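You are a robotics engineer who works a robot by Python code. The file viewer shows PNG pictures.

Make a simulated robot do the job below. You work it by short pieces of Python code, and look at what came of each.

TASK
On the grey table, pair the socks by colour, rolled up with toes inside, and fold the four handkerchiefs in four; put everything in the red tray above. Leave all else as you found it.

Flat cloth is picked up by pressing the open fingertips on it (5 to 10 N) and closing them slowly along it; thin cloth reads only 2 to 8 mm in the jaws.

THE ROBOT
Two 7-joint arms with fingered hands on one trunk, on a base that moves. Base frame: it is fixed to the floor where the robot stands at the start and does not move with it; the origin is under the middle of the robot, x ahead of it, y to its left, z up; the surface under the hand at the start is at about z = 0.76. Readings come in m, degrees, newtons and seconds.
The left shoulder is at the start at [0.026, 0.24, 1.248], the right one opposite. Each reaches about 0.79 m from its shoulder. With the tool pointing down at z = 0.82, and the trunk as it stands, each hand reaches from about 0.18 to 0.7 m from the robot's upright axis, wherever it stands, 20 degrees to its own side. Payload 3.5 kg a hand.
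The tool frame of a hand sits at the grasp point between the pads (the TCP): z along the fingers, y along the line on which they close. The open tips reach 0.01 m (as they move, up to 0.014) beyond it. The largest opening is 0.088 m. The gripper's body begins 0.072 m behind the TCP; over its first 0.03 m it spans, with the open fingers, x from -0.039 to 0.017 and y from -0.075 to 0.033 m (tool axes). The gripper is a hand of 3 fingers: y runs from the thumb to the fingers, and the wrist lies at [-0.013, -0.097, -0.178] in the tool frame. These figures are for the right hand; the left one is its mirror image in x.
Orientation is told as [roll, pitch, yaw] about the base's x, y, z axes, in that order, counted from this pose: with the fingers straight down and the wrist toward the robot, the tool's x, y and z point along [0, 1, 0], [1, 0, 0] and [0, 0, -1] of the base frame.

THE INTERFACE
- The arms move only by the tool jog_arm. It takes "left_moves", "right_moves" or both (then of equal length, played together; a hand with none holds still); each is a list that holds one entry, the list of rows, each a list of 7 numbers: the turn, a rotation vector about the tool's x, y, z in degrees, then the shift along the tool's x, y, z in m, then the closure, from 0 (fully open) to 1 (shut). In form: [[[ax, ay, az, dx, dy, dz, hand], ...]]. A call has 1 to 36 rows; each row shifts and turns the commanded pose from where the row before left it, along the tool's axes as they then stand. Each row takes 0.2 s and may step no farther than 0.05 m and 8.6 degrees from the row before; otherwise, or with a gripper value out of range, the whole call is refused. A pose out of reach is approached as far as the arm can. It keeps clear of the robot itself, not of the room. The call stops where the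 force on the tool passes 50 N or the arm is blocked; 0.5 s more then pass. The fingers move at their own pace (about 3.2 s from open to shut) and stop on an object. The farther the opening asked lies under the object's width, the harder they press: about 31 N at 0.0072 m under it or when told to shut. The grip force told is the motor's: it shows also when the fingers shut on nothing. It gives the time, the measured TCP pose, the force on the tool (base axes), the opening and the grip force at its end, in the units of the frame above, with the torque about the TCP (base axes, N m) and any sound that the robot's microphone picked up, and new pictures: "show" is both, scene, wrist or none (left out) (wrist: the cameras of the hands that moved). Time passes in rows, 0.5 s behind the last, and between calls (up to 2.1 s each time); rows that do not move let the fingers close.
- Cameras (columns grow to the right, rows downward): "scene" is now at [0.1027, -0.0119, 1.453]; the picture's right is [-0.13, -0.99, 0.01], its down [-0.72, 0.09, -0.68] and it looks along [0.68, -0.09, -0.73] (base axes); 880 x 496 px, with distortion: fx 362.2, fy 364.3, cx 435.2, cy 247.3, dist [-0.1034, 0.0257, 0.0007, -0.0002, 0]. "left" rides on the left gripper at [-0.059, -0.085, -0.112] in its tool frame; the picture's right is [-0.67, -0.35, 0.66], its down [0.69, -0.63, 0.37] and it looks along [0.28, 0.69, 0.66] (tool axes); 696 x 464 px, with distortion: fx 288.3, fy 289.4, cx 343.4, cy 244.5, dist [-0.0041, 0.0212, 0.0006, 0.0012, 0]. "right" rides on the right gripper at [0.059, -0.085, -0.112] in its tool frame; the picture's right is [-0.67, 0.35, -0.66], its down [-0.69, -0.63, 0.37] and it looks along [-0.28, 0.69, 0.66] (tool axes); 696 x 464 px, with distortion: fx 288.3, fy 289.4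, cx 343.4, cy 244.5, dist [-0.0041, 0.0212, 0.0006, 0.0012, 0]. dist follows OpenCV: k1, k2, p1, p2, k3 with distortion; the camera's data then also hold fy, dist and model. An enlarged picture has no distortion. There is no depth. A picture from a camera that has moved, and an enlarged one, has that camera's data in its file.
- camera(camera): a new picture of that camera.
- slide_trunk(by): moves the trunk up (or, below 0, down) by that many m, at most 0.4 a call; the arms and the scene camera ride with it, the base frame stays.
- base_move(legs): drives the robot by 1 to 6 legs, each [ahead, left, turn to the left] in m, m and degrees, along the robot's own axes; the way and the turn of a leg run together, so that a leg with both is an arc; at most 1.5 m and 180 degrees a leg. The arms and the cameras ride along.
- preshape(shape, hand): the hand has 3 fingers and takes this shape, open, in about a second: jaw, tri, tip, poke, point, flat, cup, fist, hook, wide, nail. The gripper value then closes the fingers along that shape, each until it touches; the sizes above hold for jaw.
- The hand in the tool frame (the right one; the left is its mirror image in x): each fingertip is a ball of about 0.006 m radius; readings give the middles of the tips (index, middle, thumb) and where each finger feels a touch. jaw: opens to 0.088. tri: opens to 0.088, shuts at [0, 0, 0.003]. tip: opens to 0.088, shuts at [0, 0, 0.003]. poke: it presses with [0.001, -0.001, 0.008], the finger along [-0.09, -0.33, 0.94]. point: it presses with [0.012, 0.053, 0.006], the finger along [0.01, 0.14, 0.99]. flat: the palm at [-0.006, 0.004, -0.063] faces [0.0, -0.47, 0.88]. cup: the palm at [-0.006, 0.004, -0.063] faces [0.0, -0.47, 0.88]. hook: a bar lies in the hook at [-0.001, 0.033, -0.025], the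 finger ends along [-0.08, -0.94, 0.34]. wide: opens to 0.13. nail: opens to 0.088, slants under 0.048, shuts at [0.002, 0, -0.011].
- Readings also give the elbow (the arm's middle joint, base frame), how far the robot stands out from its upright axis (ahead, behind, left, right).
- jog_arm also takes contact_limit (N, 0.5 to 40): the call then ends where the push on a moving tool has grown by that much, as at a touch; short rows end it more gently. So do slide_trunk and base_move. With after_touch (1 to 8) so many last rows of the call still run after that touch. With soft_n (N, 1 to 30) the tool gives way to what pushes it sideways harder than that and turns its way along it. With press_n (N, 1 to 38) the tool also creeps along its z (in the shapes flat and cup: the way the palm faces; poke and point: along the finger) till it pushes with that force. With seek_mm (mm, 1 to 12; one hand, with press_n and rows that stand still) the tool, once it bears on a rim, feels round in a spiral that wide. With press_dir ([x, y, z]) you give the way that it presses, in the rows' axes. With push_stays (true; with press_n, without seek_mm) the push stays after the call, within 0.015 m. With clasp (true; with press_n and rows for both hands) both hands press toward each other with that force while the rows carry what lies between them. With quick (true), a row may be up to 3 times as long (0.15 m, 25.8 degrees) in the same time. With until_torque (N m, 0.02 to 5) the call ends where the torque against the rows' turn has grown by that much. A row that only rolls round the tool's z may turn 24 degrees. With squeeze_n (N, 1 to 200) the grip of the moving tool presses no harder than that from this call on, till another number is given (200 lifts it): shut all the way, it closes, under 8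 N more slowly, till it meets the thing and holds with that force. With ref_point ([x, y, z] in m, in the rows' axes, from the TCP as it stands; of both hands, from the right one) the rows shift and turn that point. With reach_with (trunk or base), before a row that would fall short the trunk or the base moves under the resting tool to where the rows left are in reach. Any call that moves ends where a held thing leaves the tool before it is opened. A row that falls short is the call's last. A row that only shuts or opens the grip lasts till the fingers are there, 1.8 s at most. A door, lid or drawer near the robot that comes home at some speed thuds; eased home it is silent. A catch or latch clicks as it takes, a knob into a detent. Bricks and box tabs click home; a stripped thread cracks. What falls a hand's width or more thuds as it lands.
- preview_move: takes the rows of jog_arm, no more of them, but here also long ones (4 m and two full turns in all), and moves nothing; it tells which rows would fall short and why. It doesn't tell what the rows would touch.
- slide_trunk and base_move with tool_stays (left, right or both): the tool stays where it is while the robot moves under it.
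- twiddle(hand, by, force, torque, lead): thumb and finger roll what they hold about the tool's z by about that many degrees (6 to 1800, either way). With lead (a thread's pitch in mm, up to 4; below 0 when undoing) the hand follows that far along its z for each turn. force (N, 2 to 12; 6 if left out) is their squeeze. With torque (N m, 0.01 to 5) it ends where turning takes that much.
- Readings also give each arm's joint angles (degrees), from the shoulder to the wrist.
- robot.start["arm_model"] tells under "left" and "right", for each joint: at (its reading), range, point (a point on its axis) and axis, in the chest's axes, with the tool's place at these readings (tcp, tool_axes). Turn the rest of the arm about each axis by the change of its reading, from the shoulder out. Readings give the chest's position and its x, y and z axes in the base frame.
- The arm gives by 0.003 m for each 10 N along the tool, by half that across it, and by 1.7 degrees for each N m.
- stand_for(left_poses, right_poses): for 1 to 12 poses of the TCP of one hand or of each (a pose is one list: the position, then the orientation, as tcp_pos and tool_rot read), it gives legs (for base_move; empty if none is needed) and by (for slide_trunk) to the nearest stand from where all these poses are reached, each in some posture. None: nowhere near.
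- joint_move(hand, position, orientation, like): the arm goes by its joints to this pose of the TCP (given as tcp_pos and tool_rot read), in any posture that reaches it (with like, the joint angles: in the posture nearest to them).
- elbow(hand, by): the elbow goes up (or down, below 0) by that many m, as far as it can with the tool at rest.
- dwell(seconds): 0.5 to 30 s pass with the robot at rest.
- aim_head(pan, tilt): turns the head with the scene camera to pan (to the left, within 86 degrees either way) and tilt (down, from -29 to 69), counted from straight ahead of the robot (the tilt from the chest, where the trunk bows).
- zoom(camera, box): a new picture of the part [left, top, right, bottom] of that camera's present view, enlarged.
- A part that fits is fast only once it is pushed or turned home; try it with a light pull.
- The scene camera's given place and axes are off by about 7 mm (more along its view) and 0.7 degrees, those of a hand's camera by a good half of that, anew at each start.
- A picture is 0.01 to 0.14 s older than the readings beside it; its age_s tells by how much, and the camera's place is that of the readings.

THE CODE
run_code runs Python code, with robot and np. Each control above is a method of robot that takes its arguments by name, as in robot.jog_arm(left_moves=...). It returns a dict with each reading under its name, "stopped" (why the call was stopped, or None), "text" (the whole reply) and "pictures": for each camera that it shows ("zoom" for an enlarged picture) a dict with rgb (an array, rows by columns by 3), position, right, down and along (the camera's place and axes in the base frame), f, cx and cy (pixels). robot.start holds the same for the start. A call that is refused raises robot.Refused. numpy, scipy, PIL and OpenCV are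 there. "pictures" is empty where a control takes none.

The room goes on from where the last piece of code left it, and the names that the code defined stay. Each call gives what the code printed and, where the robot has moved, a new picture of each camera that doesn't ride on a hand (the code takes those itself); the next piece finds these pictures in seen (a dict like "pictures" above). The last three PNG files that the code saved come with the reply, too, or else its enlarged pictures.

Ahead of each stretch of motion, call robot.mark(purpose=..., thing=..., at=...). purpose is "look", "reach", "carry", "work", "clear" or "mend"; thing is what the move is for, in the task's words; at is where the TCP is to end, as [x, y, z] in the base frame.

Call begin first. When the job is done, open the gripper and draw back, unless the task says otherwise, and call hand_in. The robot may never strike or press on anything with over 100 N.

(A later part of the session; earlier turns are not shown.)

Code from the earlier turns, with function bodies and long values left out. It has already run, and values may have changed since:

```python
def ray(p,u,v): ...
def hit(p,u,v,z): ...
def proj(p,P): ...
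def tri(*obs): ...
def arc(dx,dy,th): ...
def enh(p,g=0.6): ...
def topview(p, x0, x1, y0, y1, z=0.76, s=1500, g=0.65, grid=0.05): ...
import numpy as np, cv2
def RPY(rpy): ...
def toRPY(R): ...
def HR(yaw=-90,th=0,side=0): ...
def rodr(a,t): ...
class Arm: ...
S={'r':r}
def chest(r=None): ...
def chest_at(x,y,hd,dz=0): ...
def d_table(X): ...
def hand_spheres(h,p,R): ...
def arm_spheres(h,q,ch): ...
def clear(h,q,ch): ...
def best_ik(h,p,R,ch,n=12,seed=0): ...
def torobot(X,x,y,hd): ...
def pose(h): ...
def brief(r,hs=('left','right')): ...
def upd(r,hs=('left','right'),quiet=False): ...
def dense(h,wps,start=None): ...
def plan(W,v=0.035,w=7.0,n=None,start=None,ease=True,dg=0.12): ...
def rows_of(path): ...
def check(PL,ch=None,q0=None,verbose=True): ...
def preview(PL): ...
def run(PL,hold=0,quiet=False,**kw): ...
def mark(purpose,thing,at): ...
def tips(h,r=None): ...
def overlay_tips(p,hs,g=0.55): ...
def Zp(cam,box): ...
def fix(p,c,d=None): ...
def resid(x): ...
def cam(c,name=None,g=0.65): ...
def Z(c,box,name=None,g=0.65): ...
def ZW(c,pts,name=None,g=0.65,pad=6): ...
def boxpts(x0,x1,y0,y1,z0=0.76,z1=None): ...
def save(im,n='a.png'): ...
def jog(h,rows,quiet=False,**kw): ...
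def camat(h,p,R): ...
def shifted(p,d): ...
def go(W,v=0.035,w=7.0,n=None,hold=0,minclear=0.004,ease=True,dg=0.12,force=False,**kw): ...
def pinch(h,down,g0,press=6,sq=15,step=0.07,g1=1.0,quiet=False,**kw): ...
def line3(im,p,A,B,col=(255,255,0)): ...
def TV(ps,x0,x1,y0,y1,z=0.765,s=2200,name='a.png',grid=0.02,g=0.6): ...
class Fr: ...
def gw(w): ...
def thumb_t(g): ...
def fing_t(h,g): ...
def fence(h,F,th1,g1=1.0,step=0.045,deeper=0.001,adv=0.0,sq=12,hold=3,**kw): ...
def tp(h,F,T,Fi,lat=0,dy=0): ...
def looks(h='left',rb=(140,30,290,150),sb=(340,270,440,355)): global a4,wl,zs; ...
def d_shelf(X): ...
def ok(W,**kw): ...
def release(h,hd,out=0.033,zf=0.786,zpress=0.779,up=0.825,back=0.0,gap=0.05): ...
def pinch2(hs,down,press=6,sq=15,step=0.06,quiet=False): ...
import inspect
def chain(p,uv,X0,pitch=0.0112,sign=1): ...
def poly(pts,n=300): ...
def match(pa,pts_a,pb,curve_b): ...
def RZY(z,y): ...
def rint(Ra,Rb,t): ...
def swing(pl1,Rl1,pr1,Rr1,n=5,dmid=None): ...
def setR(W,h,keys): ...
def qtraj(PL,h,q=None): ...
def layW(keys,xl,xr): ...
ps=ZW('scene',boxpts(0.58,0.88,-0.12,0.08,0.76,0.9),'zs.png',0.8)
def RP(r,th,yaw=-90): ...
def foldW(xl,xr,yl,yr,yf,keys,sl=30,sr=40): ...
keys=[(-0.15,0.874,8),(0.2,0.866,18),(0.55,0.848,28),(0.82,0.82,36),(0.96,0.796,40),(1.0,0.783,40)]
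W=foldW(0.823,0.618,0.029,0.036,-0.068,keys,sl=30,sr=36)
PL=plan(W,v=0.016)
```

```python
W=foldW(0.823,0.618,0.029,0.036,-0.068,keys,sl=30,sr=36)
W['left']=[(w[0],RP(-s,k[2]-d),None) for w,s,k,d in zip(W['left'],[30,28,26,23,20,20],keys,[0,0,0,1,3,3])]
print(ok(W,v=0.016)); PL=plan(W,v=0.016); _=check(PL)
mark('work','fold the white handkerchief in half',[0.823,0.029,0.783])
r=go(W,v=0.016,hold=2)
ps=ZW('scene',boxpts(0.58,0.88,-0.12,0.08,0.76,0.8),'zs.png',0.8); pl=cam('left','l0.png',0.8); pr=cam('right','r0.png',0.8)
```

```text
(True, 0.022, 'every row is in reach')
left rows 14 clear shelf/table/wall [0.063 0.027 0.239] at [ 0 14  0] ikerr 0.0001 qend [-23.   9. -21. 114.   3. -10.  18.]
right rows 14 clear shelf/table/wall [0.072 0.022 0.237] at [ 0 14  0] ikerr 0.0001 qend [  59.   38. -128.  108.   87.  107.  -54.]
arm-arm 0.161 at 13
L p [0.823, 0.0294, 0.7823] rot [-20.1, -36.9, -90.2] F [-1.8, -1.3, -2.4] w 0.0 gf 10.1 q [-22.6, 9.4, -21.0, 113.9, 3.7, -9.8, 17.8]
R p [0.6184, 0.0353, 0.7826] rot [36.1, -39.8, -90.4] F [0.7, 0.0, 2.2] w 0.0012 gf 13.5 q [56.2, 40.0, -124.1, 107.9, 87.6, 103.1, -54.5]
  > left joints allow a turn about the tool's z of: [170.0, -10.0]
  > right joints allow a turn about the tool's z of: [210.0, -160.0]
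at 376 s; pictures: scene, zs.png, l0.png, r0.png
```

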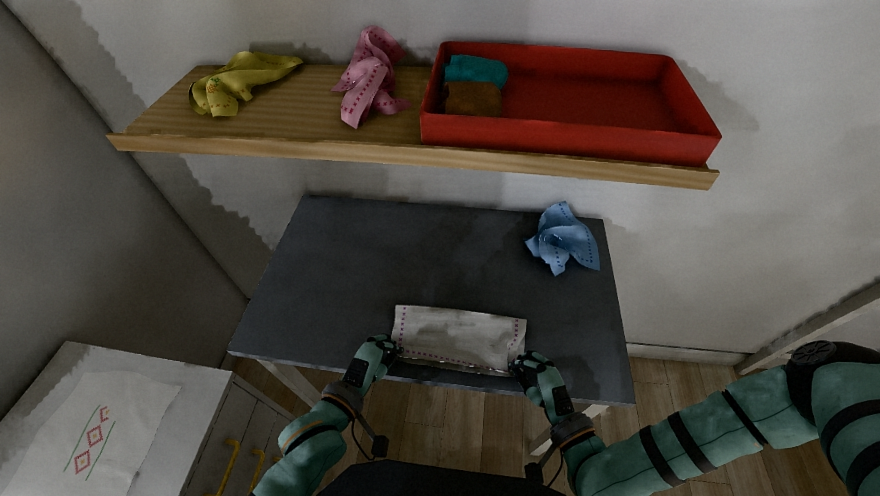

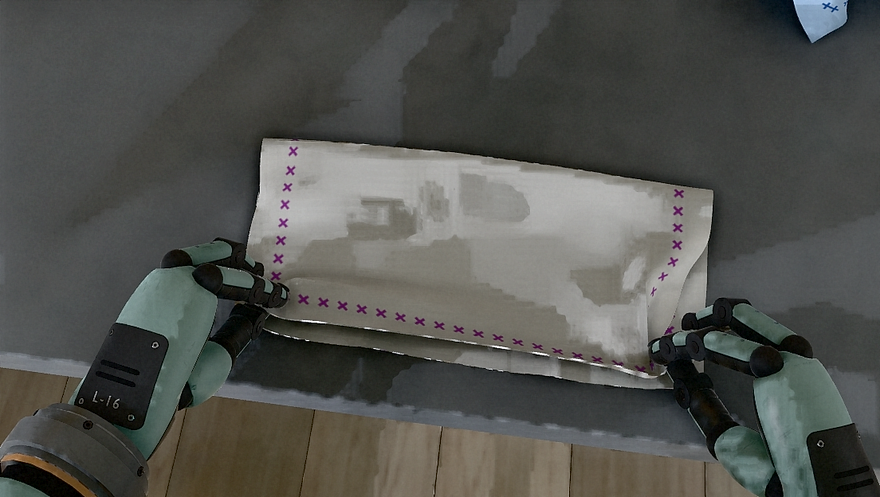

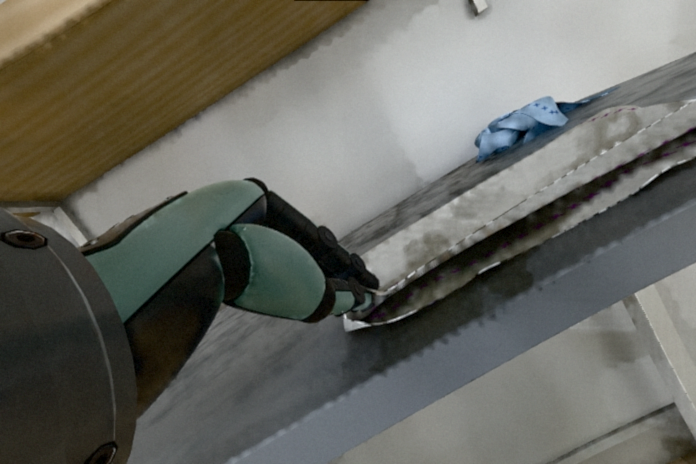

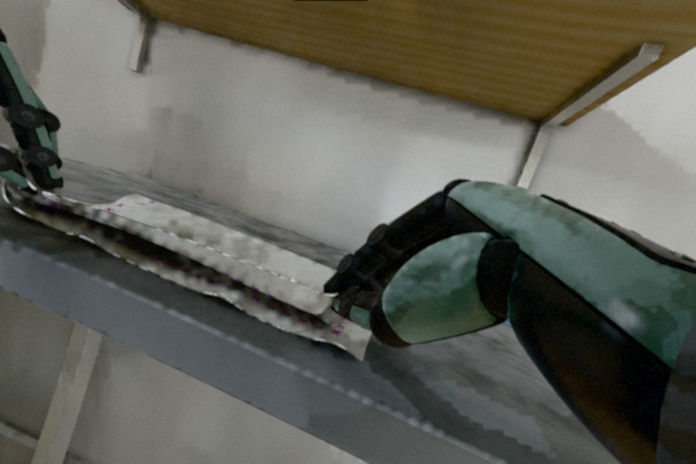

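```python
for (u,v) in [(303,299),(400,317),(498,338),(597,359),(640,367)]: print(hit(ps,u,v,0.779))
for (u,v) in [(330,323),(450,342),(580,361)]: print('edge',hit(ps,u,v,0.787))
for (u,v) in [(330,345),(450,364),(600,385)]: print('low',hit(ps,u,v,0.763))
for (u,v) in [(263,139),(490,158),(713,190)]: print('fold',hit(ps,u,v,0.775))
print(tips('left'),tips('right'))
```

```text
[0.8039 0.0283 0.779 ]
[0.7536 0.0313 0.779 ]
[0.7037 0.0356 0.779 ]
[0.6546 0.0399 0.779 ]
[0.6336 0.0411 0.779 ]
edge [0.7871 0.0419 0.787 ]
edge [0.727  0.0438 0.787 ]
edge [0.6634 0.0449 0.787 ]
low [0.7882 0.0442 0.763 ]
low [0.7264 0.046  0.763 ]
low [0.6511 0.0467 0.763 ]
fold [ 0.8439 -0.0622  0.775 ]
fold [ 0.7168 -0.0664  0.775 ]
fold [ 0.5956 -0.0622  0.775 ]
[[0.8162 0.0287 0.7825]
 [0.8291 0.0258 0.7774]
 [0.8227 0.0302 0.7796]] [[0.6235 0.0335 0.7864]
 [0.6117 0.0274 0.7793]
 [0.6174 0.0349 0.7832]]
at 376 s; pictures: none, as the robot has not moved
```

```python
def letgo(h,g1=0.74,back=0.036,up=0.0,dirv=None):
    p,R=pose(h); T=p+R@thumb_t(0.985)
    d=np.array(dirv,float) if dirv is not None else -(0.78*R[:,2]+0.63*R[:,1]); d[2]=0; d/=np.linalg.norm(d)
    p1=T-R@thumb_t(g1)
    return [(p1+d*0.002,R,g1),(p1+d*back*0.5+[0,0,-0.001],R,g1-0.04),(p1+d*back+[0,0,up],R,g1-0.08)]
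W={h:letgo(h) for h in ('left','right')}
print(W['left'][-1][0],W['right'][-1][0],ok(W,v=0.012,dg=0.09))
mark('clear','white handkerchief',W['left'][-1][0].tolist())
r=go(W,v=0.012,dg=0.09,hold=1,ease=False)
ps=ZW('scene',boxpts(0.58,0.88,-0.12,0.08,0.76,0.8),'zs.png',0.8); pl=cam('left','l0.png',0.8); pr=cam('right','r0.png',0.8)
```

```text
[0.8336 0.0565 0.7901] [0.6009 0.0602 0.7906] (True, 0.021, 'every row is in reach')
L p [0.8335, 0.0564, 0.7909] rot [-20.0, -36.9, -90.2] F [-1.6, -0.3, -3.2] w 0.0294 gf 0.0 q [-27.6, 11.9, -21.3, 118.3, 3.8, -8.5, 17.6]
R p [0.6006, 0.0611, 0.7902] rot [36.1, -39.8, -90.4] F [-0.3, -0.7, 2.2] w 0.0286 gf 0.1 q [53.3, 44.0, -124.5, 112.4, 82.3, 104.6, -57.4]
  > left joints allow a turn about the tool's z of: [170.0, -10.0]
  > right joints allow a turn about the tool's z of: [210.0, -160.0]
at 378 s; pictures: scene, zs.png, l0.png, r0.png
```

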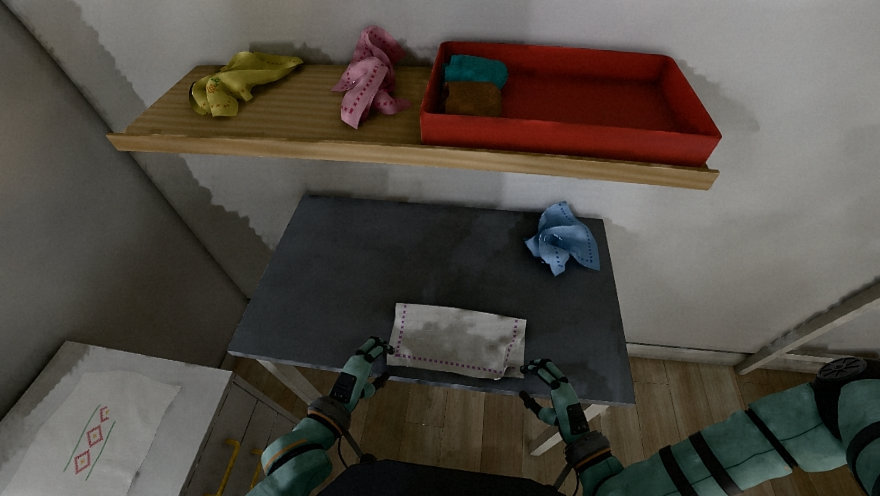

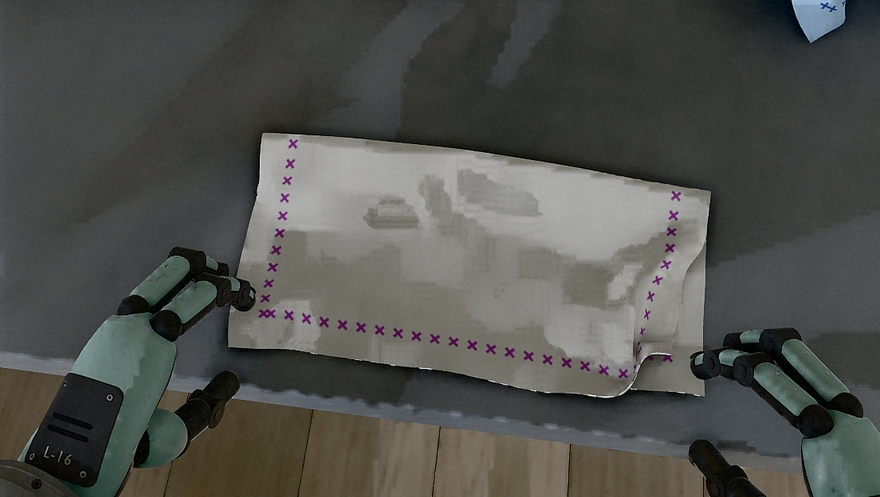

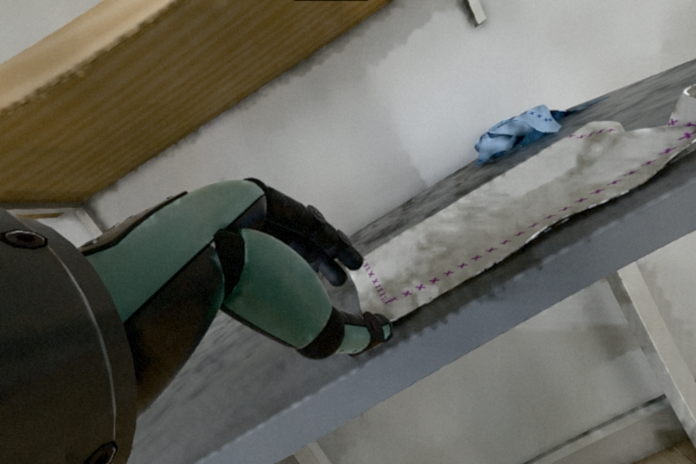

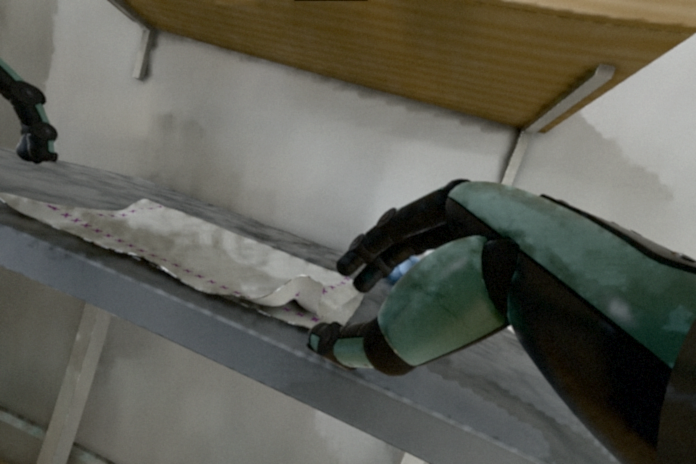

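```python
zs=ZW('scene',boxpts(0.585,0.68,-0.03,0.06,0.76,0.79),'zs.png',0.7); zr=Z('right',[220,240,380,350],'zr.png',0.6); zl=Z('left',[560,70,696,190],'zl.png',0.7)
```

```text
at 378 s; pictures: zs.png, zr.png, zl.png
```

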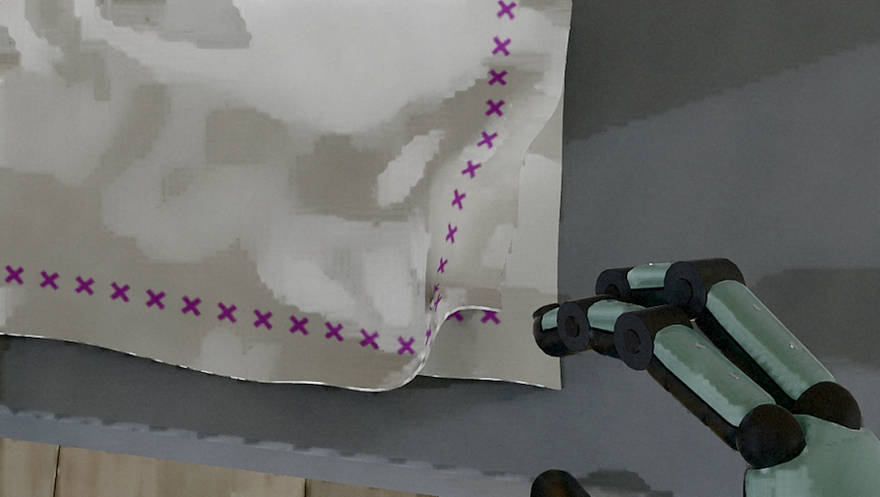

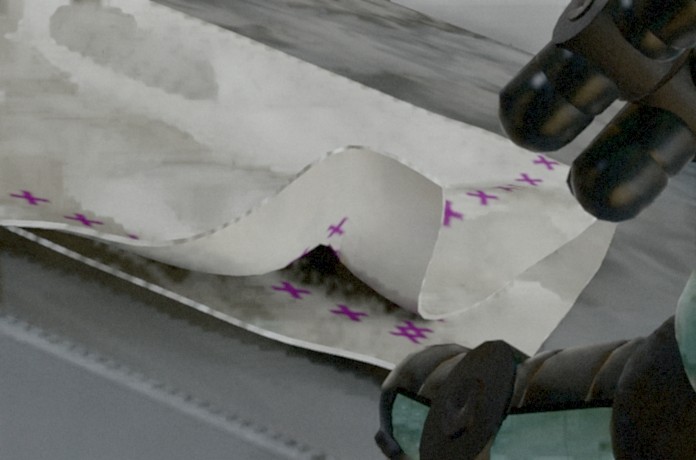

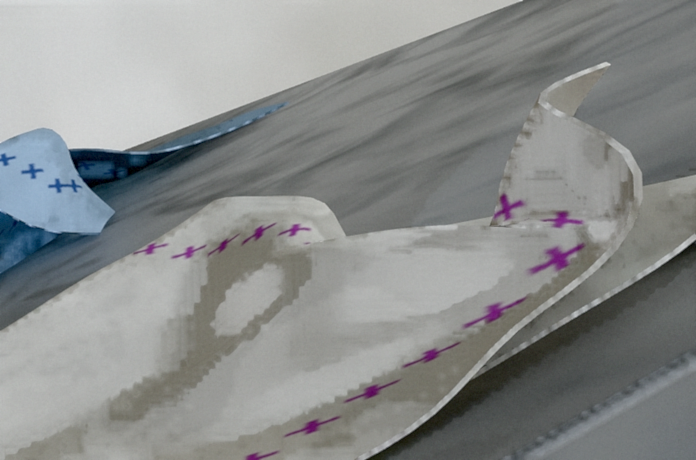

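```python
ps=ZW('scene',boxpts(0.58,0.88,-0.12,0.08,0.76,0.8),None,0.8)
TV([ps],0.58,0.88,-0.10,0.08,z=0.766,s=2800,name='a.png',g=0.8)
W={'right':[((0.61,0.055,0.82),RP(30,32,-80),0.6),((0.67,0.02,0.83),RP(12,14,-38),0.5),((0.718,-0.006,0.805),HR(-3,2),0.45),((0.720,-0.007,0.783),HR(0,1.5),0.45)],
   'left':[((0.845,0.058,0.815),RP(-20,33),0.64),((0.88,0.05,0.85),RP(-16,25,-95),0.62),((0.905,0.04,0.88),RP(-12,19,-100),0.6),((0.91,0.035,0.89),RP(-10,18,-102),0.6)]}
print(ok(W)); PL=plan(W); _=check(PL); print(qtraj(PL,'right').round(0)[::3])
```

```text
(True, 0.046, 'every row is in reach')
right rows 16 clear shelf/table/wall [0.07  0.046 0.29 ] at [14  0 16] ikerr 0.0002 qend [  85.   31. -113.   91.  110.  -13.  -28.]
left rows 16 clear shelf/table/wall [0.165 0.052 0.384] at [16  0 16] ikerr 0.0000 qend [-12.  35.  -9. 141.  42. -66.  40.]
arm-arm 0.175 at 14
[[  53.   44. -125.  112.   82.  104.  -57.]
 [  71.   47. -132.  124.  102.   88.  -53.]
 [  88.   43. -137.  122.  117.   66.  -45.]
 [ 100.   35. -138.  116.  125.   42.  -35.]
 [ 103.   29. -135.  105.  120.   22.  -27.]
 [  90.   31. -117.   94.  108.   -8.  -23.]]
at 378 s; pictures: scene, a.png
```

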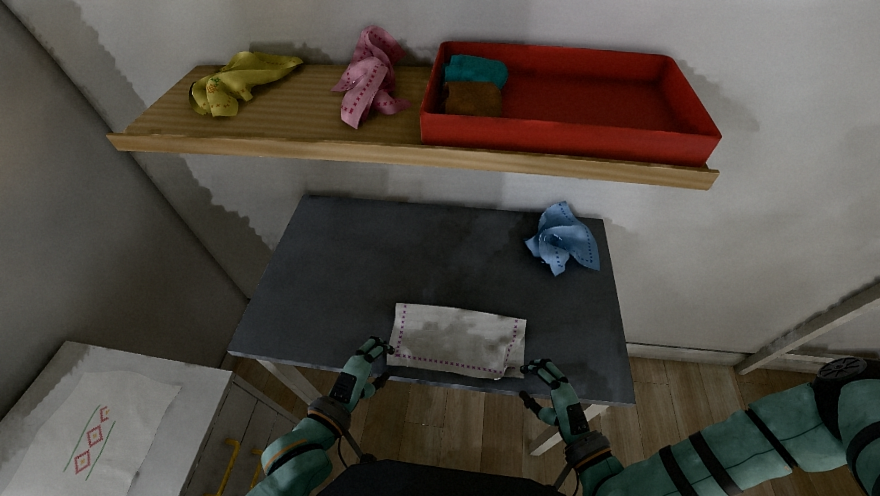

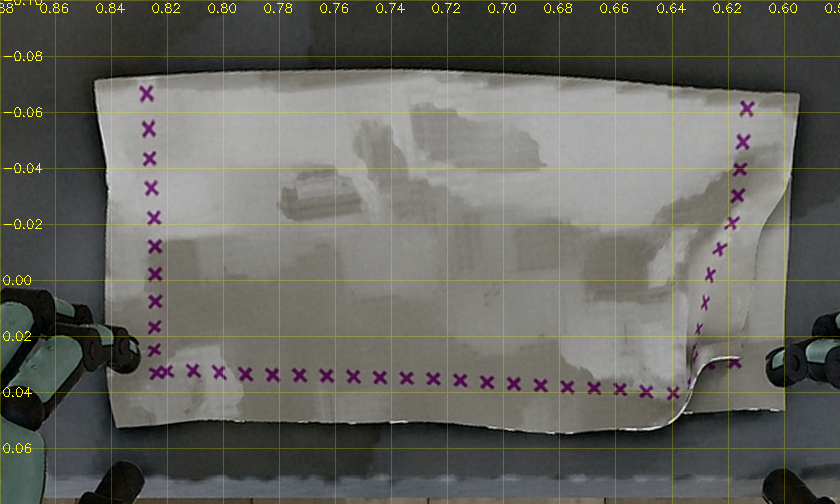

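```python
W['right'][2]=((0.7185,-0.008,0.805),HR(-3,2),0.45); W['right'][3]=((0.7205,-0.009,0.782),HR(0,1.5),0.45)
mark('reach','middle of the folded white handkerchief',[0.7205,-0.009,0.782])
r=go(W,hold=1)
print(tips('right'))
ps=ZW('scene',boxpts(0.58,0.88,-0.12,0.08,0.76,0.8),'zs.png',0.8); pl=cam('left','l0.png',0.8); pr=cam('right','r0.png',0.8)
```

```text
R p [0.7209, -0.0094, 0.7822] rot [-0.4, -1.4, 0.1] F [1.1, 0.9, 0.4] w 0.0473 gf 0.0 q [90.0, 28.4, -119.3, 91.2, 126.3, -6.9, -42.7]
L p [0.91, 0.0349, 0.8896] rot [-10.0, -18.1, -102.1] F [-0.5, -1.5, -1.4] w 0.035 gf 0.0 q [-12.4, 34.9, -8.6, 141.3, 41.7, -66.1, 39.8]
  > left joints allow a turn about the tool's z of: [290.0, -20.0]
  > right joints allow a turn about the tool's z of: [40.0, -220.0]
[[ 0.7507 -0.0046  0.7805]
 [ 0.7504 -0.0197  0.7802]
 [ 0.6904 -0.0093  0.7783]]
at 382 s; pictures: scene, zs.png, l0.png, r0.png
```

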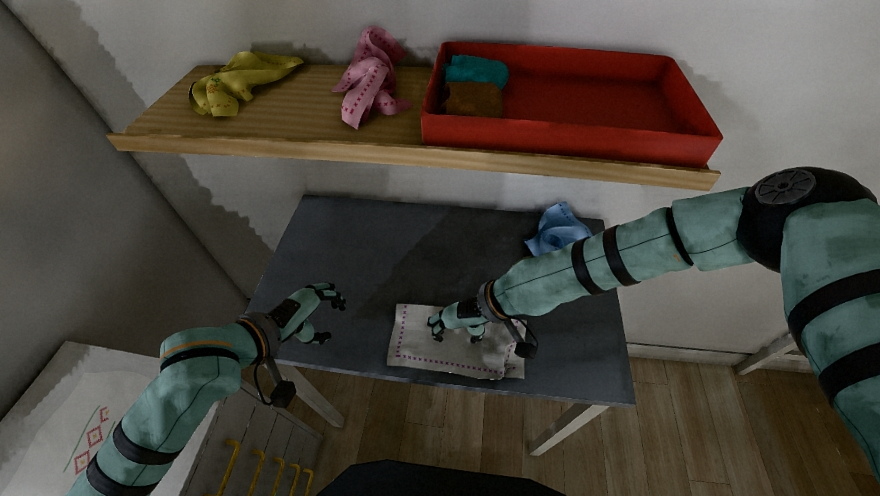

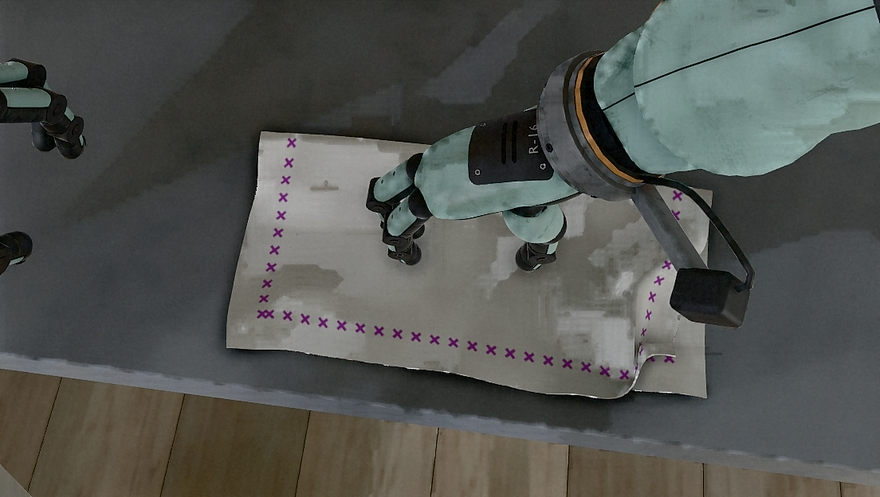

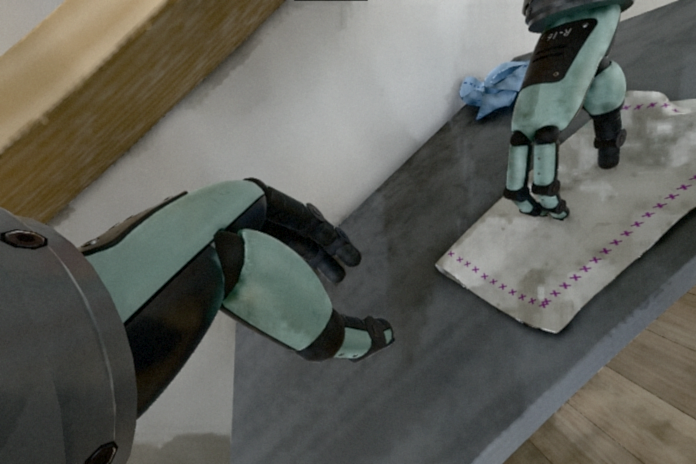

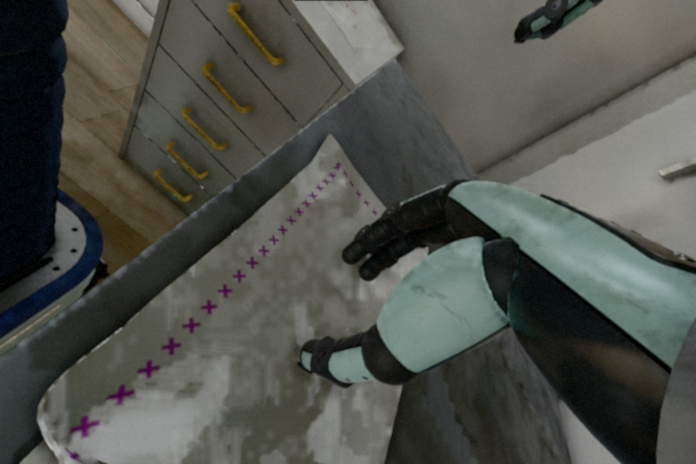

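```python
mark('work','fold the white handkerchief in four',[0.7205,-0.009,0.772])
g0=0.45
rows=[[1.8,0,0,0,0,0.006,g0],[0,0,0,0,0,0.003,g0]]+[[0,0,0,0,0,0,g0]]*4+[[0,0,0,0,0,0,min(1,a)] for a in np.arange(g0+0.055,1.03,0.055)]+[[0,0,0,0,0,0,1]]*2
r=jog('right',rows,press_n=6,squeeze_n=12)
print(tips('right'))
ps=ZW('scene',boxpts(0.58,0.88,-0.12,0.08,0.76,0.8),'zs.png',0.8); pl=Z('left',[420,110,696,340],'l0.png',0.8); pr=cam('right','r0.png',0.8)
```

```text
R p [0.7217, -0.0094, 0.77] rot [-0.5, 0.2, 0.0] F [2.1, 0.6, 8.0] w 0.0112 gf 11.8 q [89.9, 26.0, -120.9, 89.0, 126.0, -6.7, -41.5]
  > right joints allow a turn about the tool's z of: [40.0, -220.0]
[[ 0.7305 -0.0044  0.7672]
 [ 0.7322 -0.0187  0.7681]
 [ 0.7153 -0.0084  0.7706]]
at 387 s; pictures: scene, zs.png, l0.png, r0.png
```

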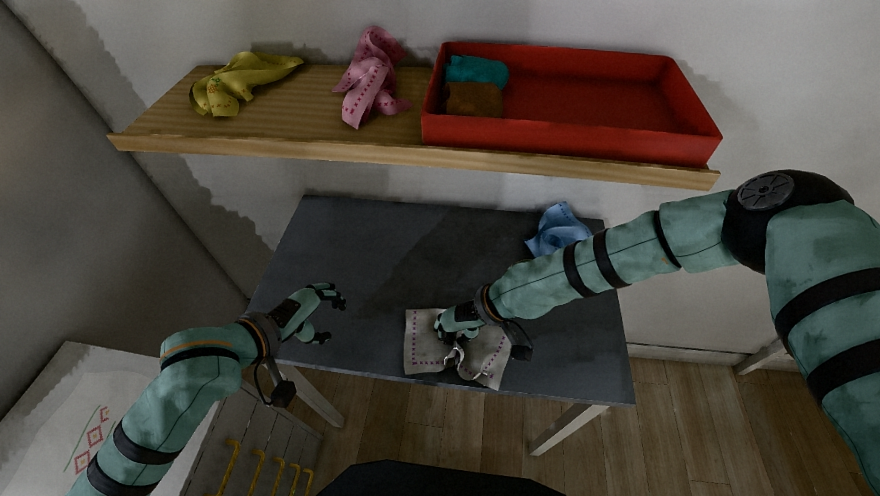

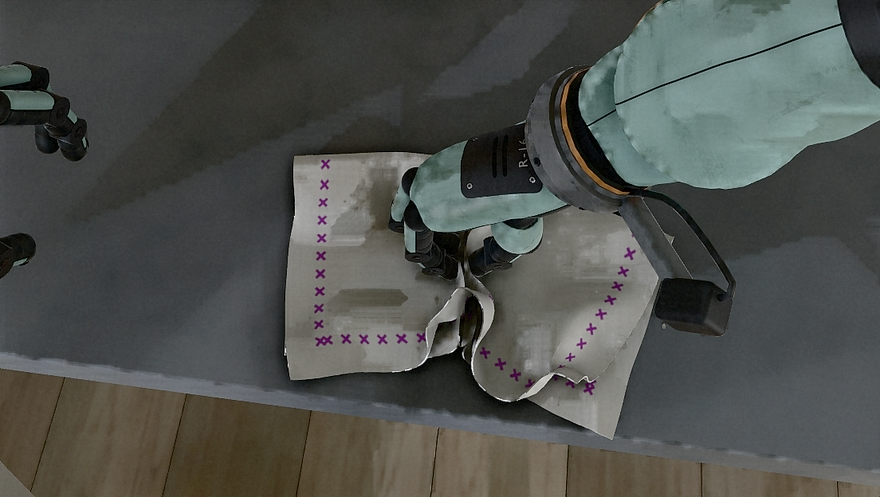

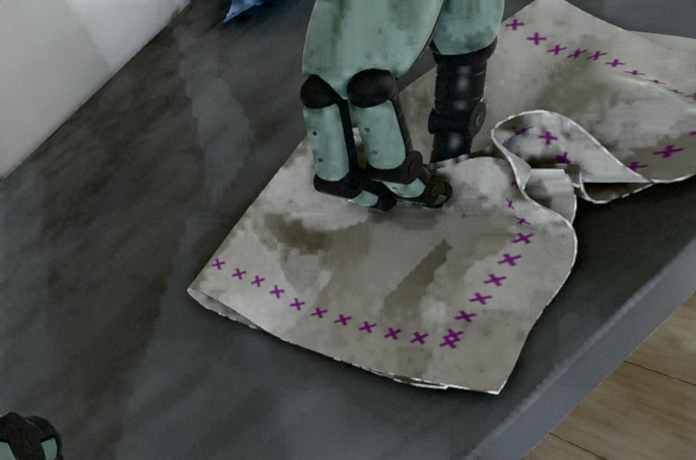

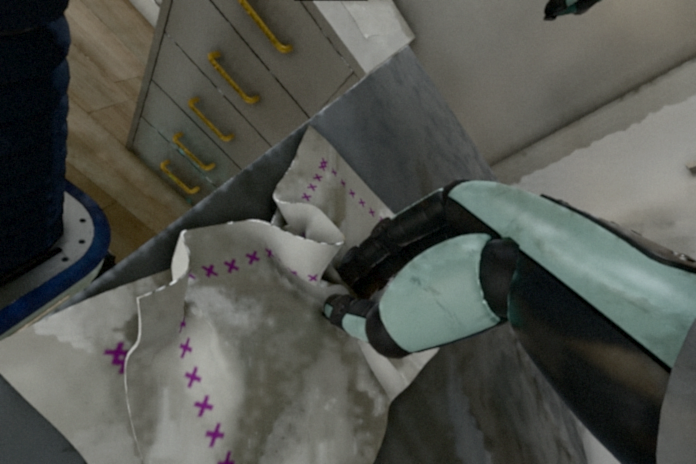

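```python
W={'right':[((0.721,-0.009,0.80),HR(0,0),None),((0.715,-0.008,0.90),HR(-5,0),None)]}
mark('carry','folded white handkerchief',[0.715,-0.008,0.90])
r=go(W,v=0.022,hold=2)
ps=ZW('scene',boxpts(0.64,0.80,-0.09,0.07,0.76,0.92),'zs.png',0.8); pl=ZW('left',boxpts(0.66,0.78,-0.08,0.06,0.77,0.93),'l0.png',0.8); pr=cam('right','r0.png',0.8)
```

```text
R p [0.7144, -0.0089, 0.8978] rot [0.1, 0.4, -4.5] F [1.0, 1.3, -0.5] w 0.0077 gf 11.8 q [111.8, 34.4, -125.0, 106.9, 129.0, -4.9, -28.1]
  > right joints allow a turn about the tool's z of: [30.0, -240.0]
at 391 s; pictures: scene, zs.png, l0.png, r0.png
```

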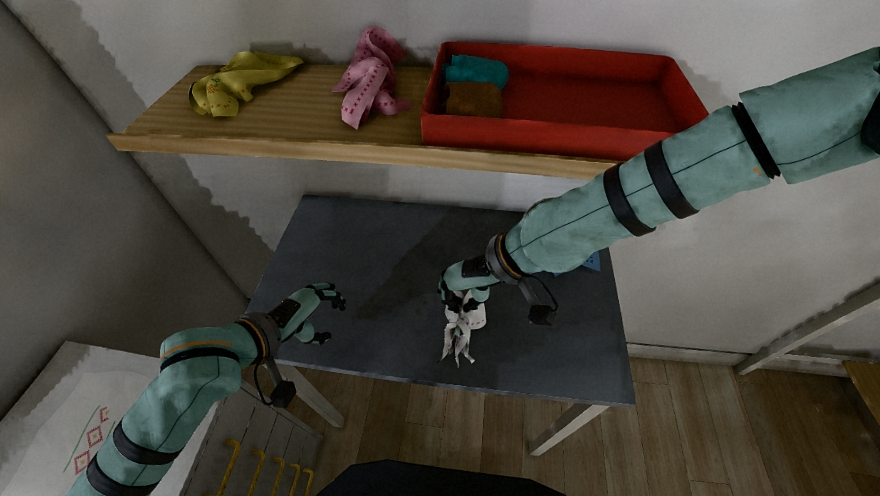

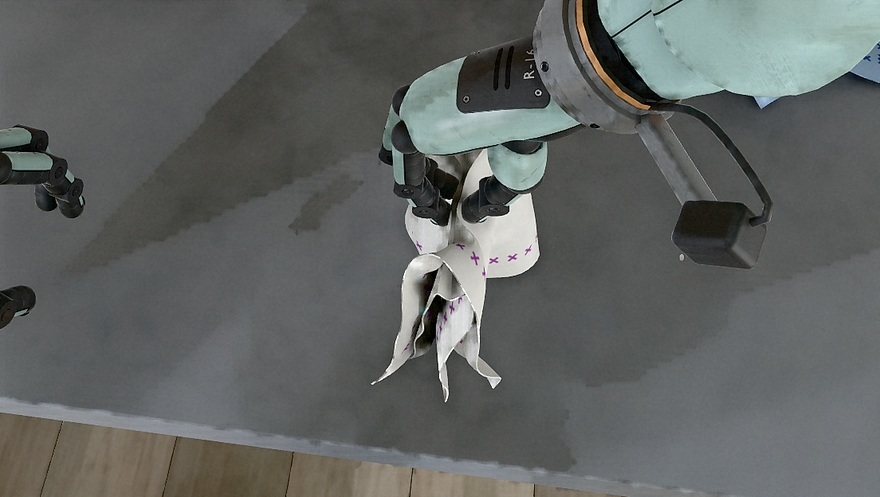

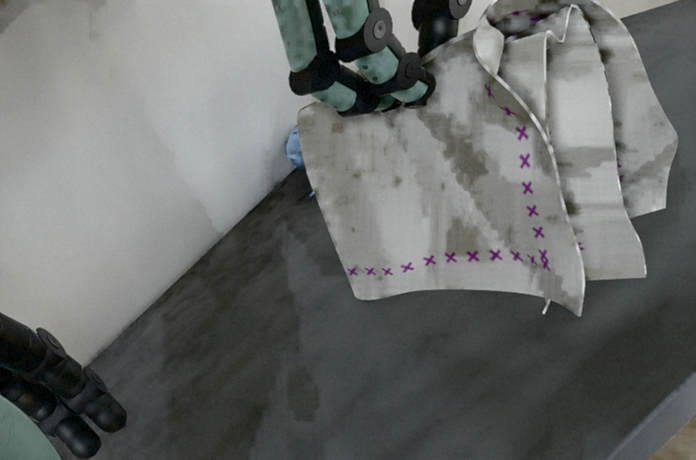

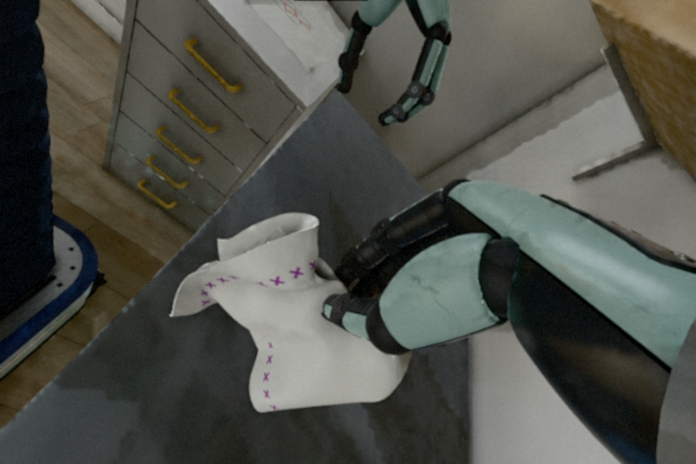

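```python
xt=0.497
Wc=[((0.68,-0.005,0.97),HR(-20,8),None),((0.60,-0.01,1.08),HR(-55,16),None),((0.525,-0.035,1.17),HR(-84,14),None),((xt,-0.10,1.185),HR(-90,8),None),((xt,-0.165,1.175),HR(-90,2),None),((xt,-0.225,1.145),HR(-90,0),None),((xt,-0.275,1.122),HR(-90,0),None),((xt,-0.295,1.113),HR(-90,0),None)]
W={'right':Wc}; print(ok(W)); PL=plan(W); _=check(PL); print(qtraj(PL,'right').round(0)[::3]); print(S['r']['right_elbow'])
```

```text
(True, 0.032, 'every row is in reach')
right rows 22 clear shelf/table/wall [0.032 0.173 0.037] at [22  0 22] ikerr 0.1253 qend [ 121.   45. -127.   61.  131.  -48.   46.]
arm-arm 0.168 at 0
[[ 111.   34. -125.  107.  129.   -5.  -28.]
 [ 127.   42. -136.  122.  131.   15.  -27.]
 [ 141.   51. -145.  136.  154.   28.  -41.]
 [ 142.   68. -145.  142.  162.   38.  -52.]
 [ 142.   80. -145.  142.  162.   48.  -58.]
 [ 141.   80. -145.  140.  162.   64.  -63.]
 [ 141.   56. -138.   91.  121.  -44.   62.]
 [ 124.   46. -129.   65.  129.  -47.   48.]]
[0.433, 0.042, 1.292]
at 391 s; pictures: scene
```

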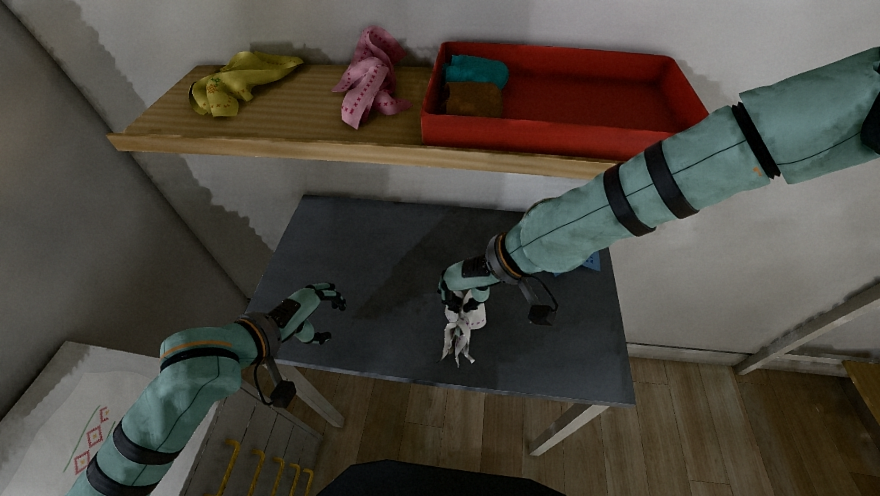

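```python
mark('carry','folded white handkerchief',[0.715,-0.008,0.90])
r=robot.elbow(hand='right',by=-0.27); upd(r,['right']); print(r['right_elbow'])
W={'right':Wc}; print(ok(W)); PL=plan(W); _=check(PL); print(qtraj(PL,'right').round(0)[::3])
```

```text
R p [0.7138, -0.0084, 0.8977] rot [0.3, 0.2, -4.9] F [0.9, 0.7, -0.4] w 0.0076 gf 11.8 q [51.1, 31.6, -50.0, 106.9, 90.4, -82.0, 7.6]
[0.361, 0.108, 1.02]
(True, 0.032, 'every row is in reach')
right rows 22 clear shelf/table/wall [0.032 0.173 0.037] at [22  0 22] ikerr 0.0029 qend [  76.   24.   -6.   60.   57. -112.   51.]
arm-arm 0.169 at 0
[[  51.   31.  -50.  106.   90.  -82.    7.]
 [  48.   41.  -42.  123.   86.  -80.   26.]
 [  49.   50.  -34.  136.   80.  -86.   54.]
 [  43.   27.   -9.  142.   95. -139.   80.]
 [  59.   46.  -11.  139.  116. -153.  117.]
 [  66.   46.  -13.  118.  115. -156.  113.]
 [  69.   21.    2.   90.   81. -153.   80.]
 [  75.   23.   -5.   64.   59. -116.   53.]]
at 393 s; pictures: scene
```

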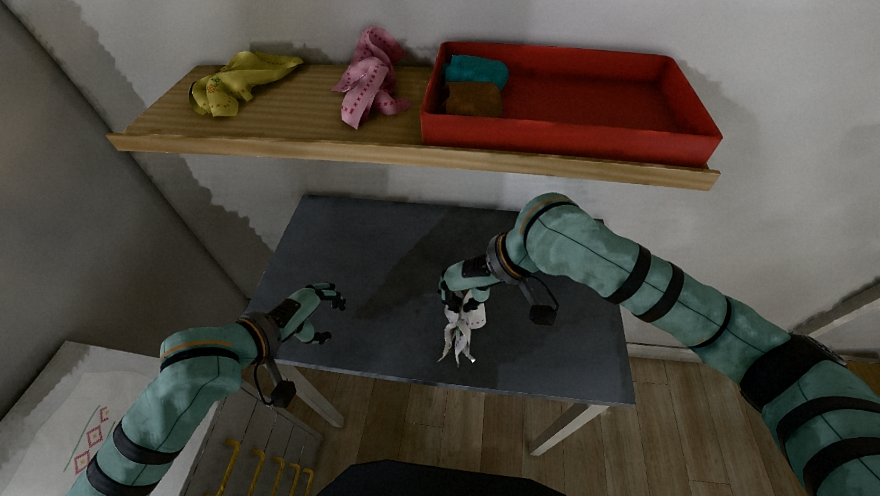

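```python
Wc=[((0.68,-0.005,0.97),HR(-20,10),None),((0.60,-0.012,1.08),HR(-55,22),None),((0.525,-0.04,1.17),HR(-84,22),None),((xt,-0.105,1.188),HR(-90,14),None),((xt,-0.17,1.175),HR(-90,4),None)]
W={'right':Wc}; print(ok(W))
mark('carry','folded white handkerchief',[xt,-0.295,1.113])
r=go(W,hold=1)
ps=ZW('scene',boxpts(0.40,0.62,-0.36,-0.08,1.07,1.2),'zs.png',0.8); pr=cam('right','r0.png',0.8)
```

```text
(False, 0.039, 'right hand would fall short: row 9, 10 (row 9: joint 4 at its end (1 is at the shoulder); short by 0.015 m and 4.0 degrees; another posture of the arm')
right rows 18 clear shelf/table/wall [0.039 0.157 0.167] at [ 0  9 18] ikerr 0.0150 qend [  67.   28.   -2.  100.   98. -162.   96.]
arm-arm 0.169 at 0
Traceback (most recent call last):
  File "code163", line 4, in <module>
    r=go(W,hold=1)
  File "code32", line 7, in go
    if 'every row' not in tx and not force: check(PL); raise RuntimeError(tx)
                                                       ^^^^^^^^^^^^^^^^^^^^^^
RuntimeError: right hand would fall short: row 9, 10 (row 9: joint 4 at its end (1 is at the shoulder); short by 0.015 m and 4.0 degrees; another posture of the arm reaches the last pose; with reach_with the robot looks for a place from which the rows are in reach)
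right fingertips at the last pose, as now bent (base frame): [[0.503, -0.178, 1.174], [0.489, -0.177, 1.175], [0.499, -0.163, 1.175]]
at 393 s; pictures: scene
```

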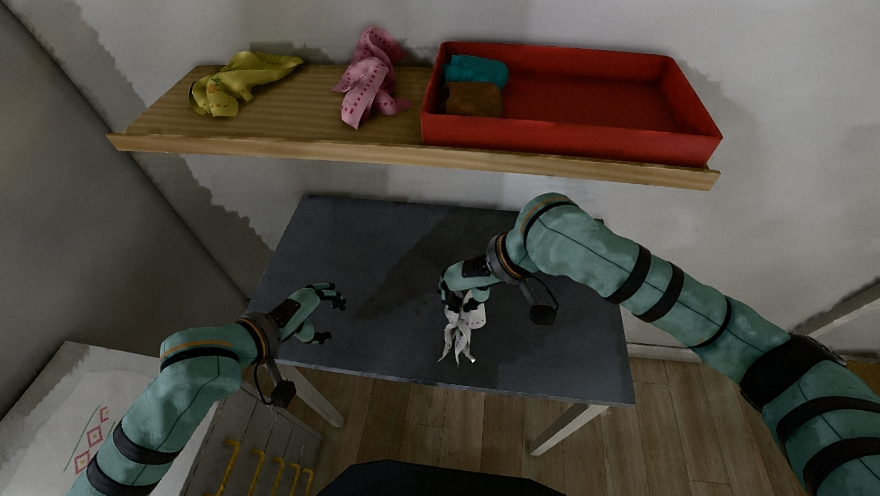

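```python
Wc=[((0.69,-0.012,0.97),HR(-20,8),None),((0.63,-0.03,1.08),HR(-55,16),None),((0.545,-0.045,1.175),HR(-84,18),None),((xt,-0.105,1.188),HR(-90,12),None),((xt,-0.17,1.175),HR(-90,4),None)]
W={'right':Wc}; print(ok(W))
r=go(W,hold=1)
ps=ZW('scene',boxpts(0.40,0.62,-0.36,-0.08,1.07,1.2),'zs.png',0.8); pr=cam('right','r0.png',0.8)
```

```text
(True, 0.039, 'every row is in reach')
R p [0.4974, -0.1695, 1.1757] rot [0.0, -4.0, -89.9] F [1.1, 1.7, 0.0] w 0.0053 gf 12.1 q [77.9, 57.1, -35.0, 101.3, 98.9, -118.0, 88.7]
  > right joints allow a turn about the tool's z of: [100.0, -110.0]
at 397 s; pictures: scene, zs.png, r0.png
```

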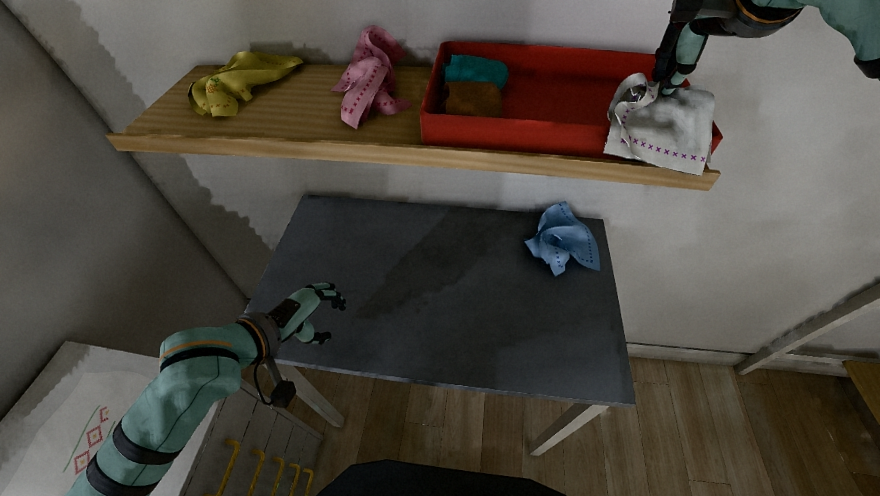

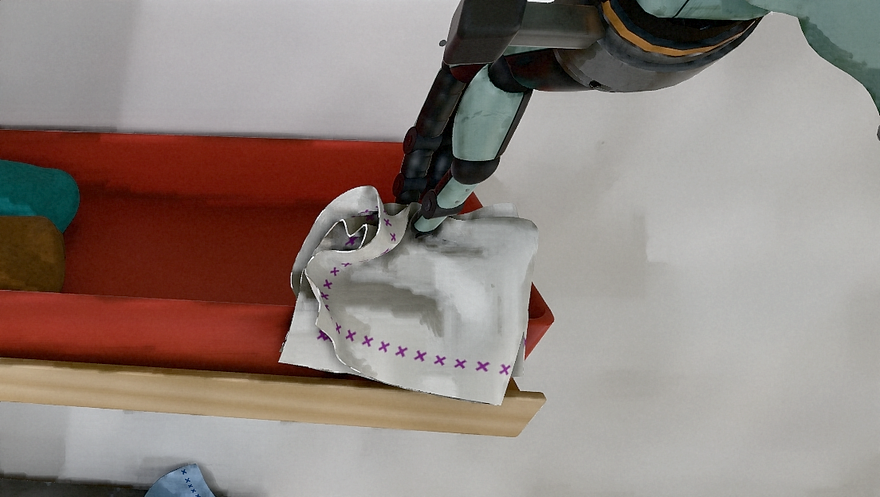

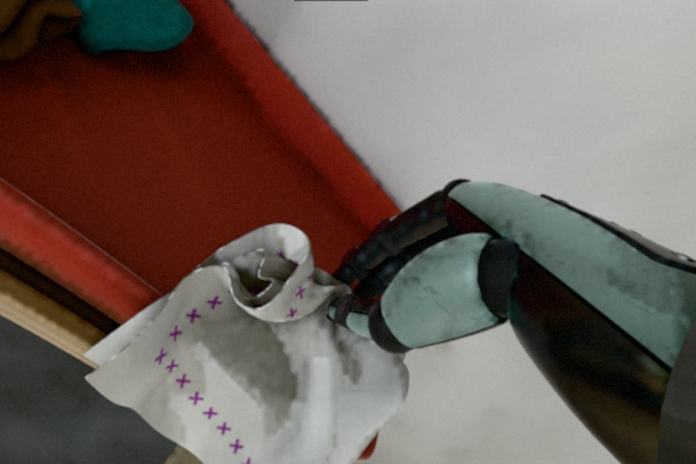

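```python
print(hit(ps,528,300,1.148),hit(ps,291,285,1.15),hit(ps,553,318,1.142))
xt=0.503
W={'right':[((xt,-0.225,1.148),HR(-90,0),None),((xt,-0.275,1.125),HR(-90,-3),None),((xt,-0.298,1.116),HR(-90,-3),None)]}
print(ok(W,v=0.016)); _=check(plan(W,v=0.016))
r=go(W,v=0.016,hold=1)
ps=ZW('scene',boxpts(0.40,0.62,-0.36,-0.10,1.09,1.16),'zs.png',0.8); pr=cam('right','r0.png',0.7)
```

```text
[ 0.4346 -0.1412  1.148 ] [ 0.5624 -0.1393  1.15  ] [ 0.4204 -0.1345  1.142 ]
(True, 0.029, 'every row is in reach')
right rows 11 clear shelf/table/wall [0.029 0.376 0.03 ] at [11  7 11] ikerr 0.0002 qend [  85.   36.  -37.   54.   81. -100.   57.]
arm-arm 0.366 at 11
R p [0.5032, -0.2984, 1.1164] rot [0.0, 2.9, -90.1] F [0.5, 0.5, 0.9] w 0.0054 gf 12.0 q [85.3, 36.8, -37.7, 54.9, 81.6, -100.1, 57.3]
  > right joints allow a turn about the tool's z of: [50.0, -40.0]
at 400 s; pictures: scene, zs.png, r0.png
```

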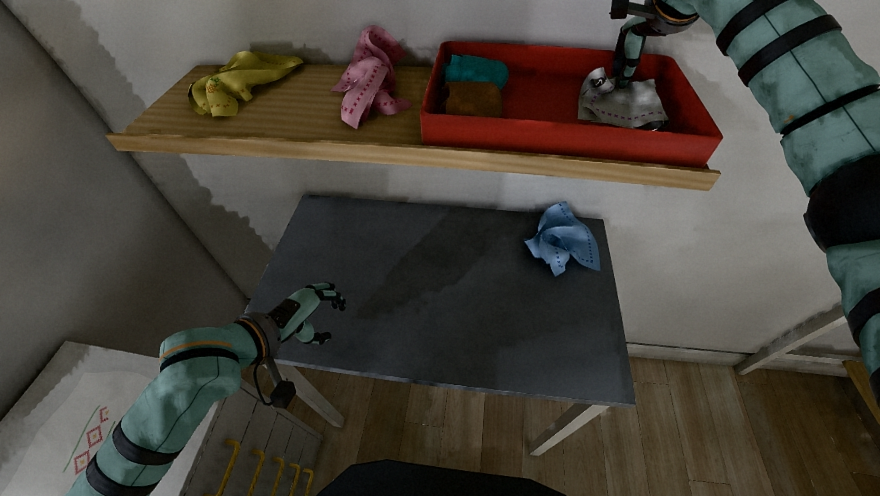

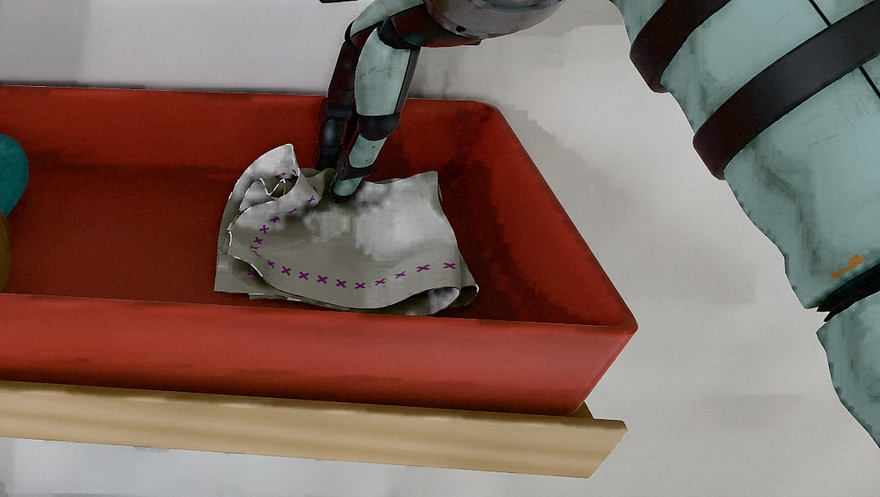

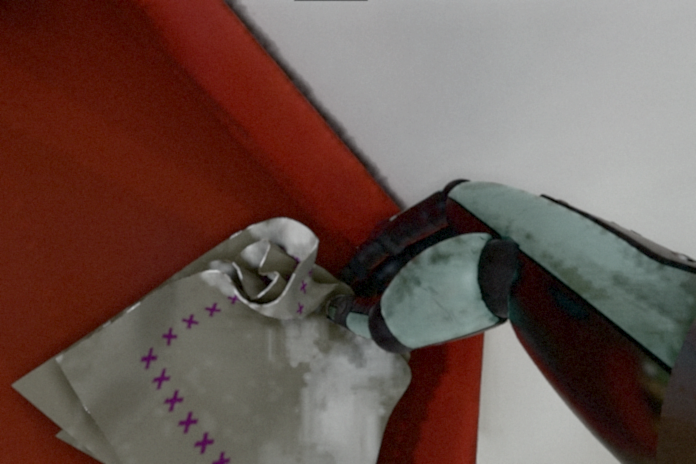

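```python
W={'right':[((xt,-0.301,1.120),HR(-90,0),0.72),((xt,-0.300,1.14),HR(-90,3),0.66),((xt,-0.285,1.18),HR(-90,8),0.66)]}
print(ok(W,v=0.012,dg=0.09))
mark('clear','folded white handkerchief',[xt,-0.285,1.18])
r=go(W,v=0.012,dg=0.09,hold=2,ease=False)
ps=ZW('scene',boxpts(0.40,0.62,-0.36,-0.10,1.09,1.16),'zs.png',0.8); pr=cam('right','r0.png',0.7)
```

```text
(True, 0.029, 'every row is in reach')
R p [0.5027, -0.285, 1.18] rot [-0.1, -7.8, -90.1] F [0.7, 0.9, -0.7] w 0.0305 gf 0.1 q [84.6, 43.1, -35.7, 70.3, 79.3, -101.1, 64.3]
  > right joints allow a turn about the tool's z of: [70.0, -60.0]
at 403 s; pictures: scene, zs.png, r0.png
```

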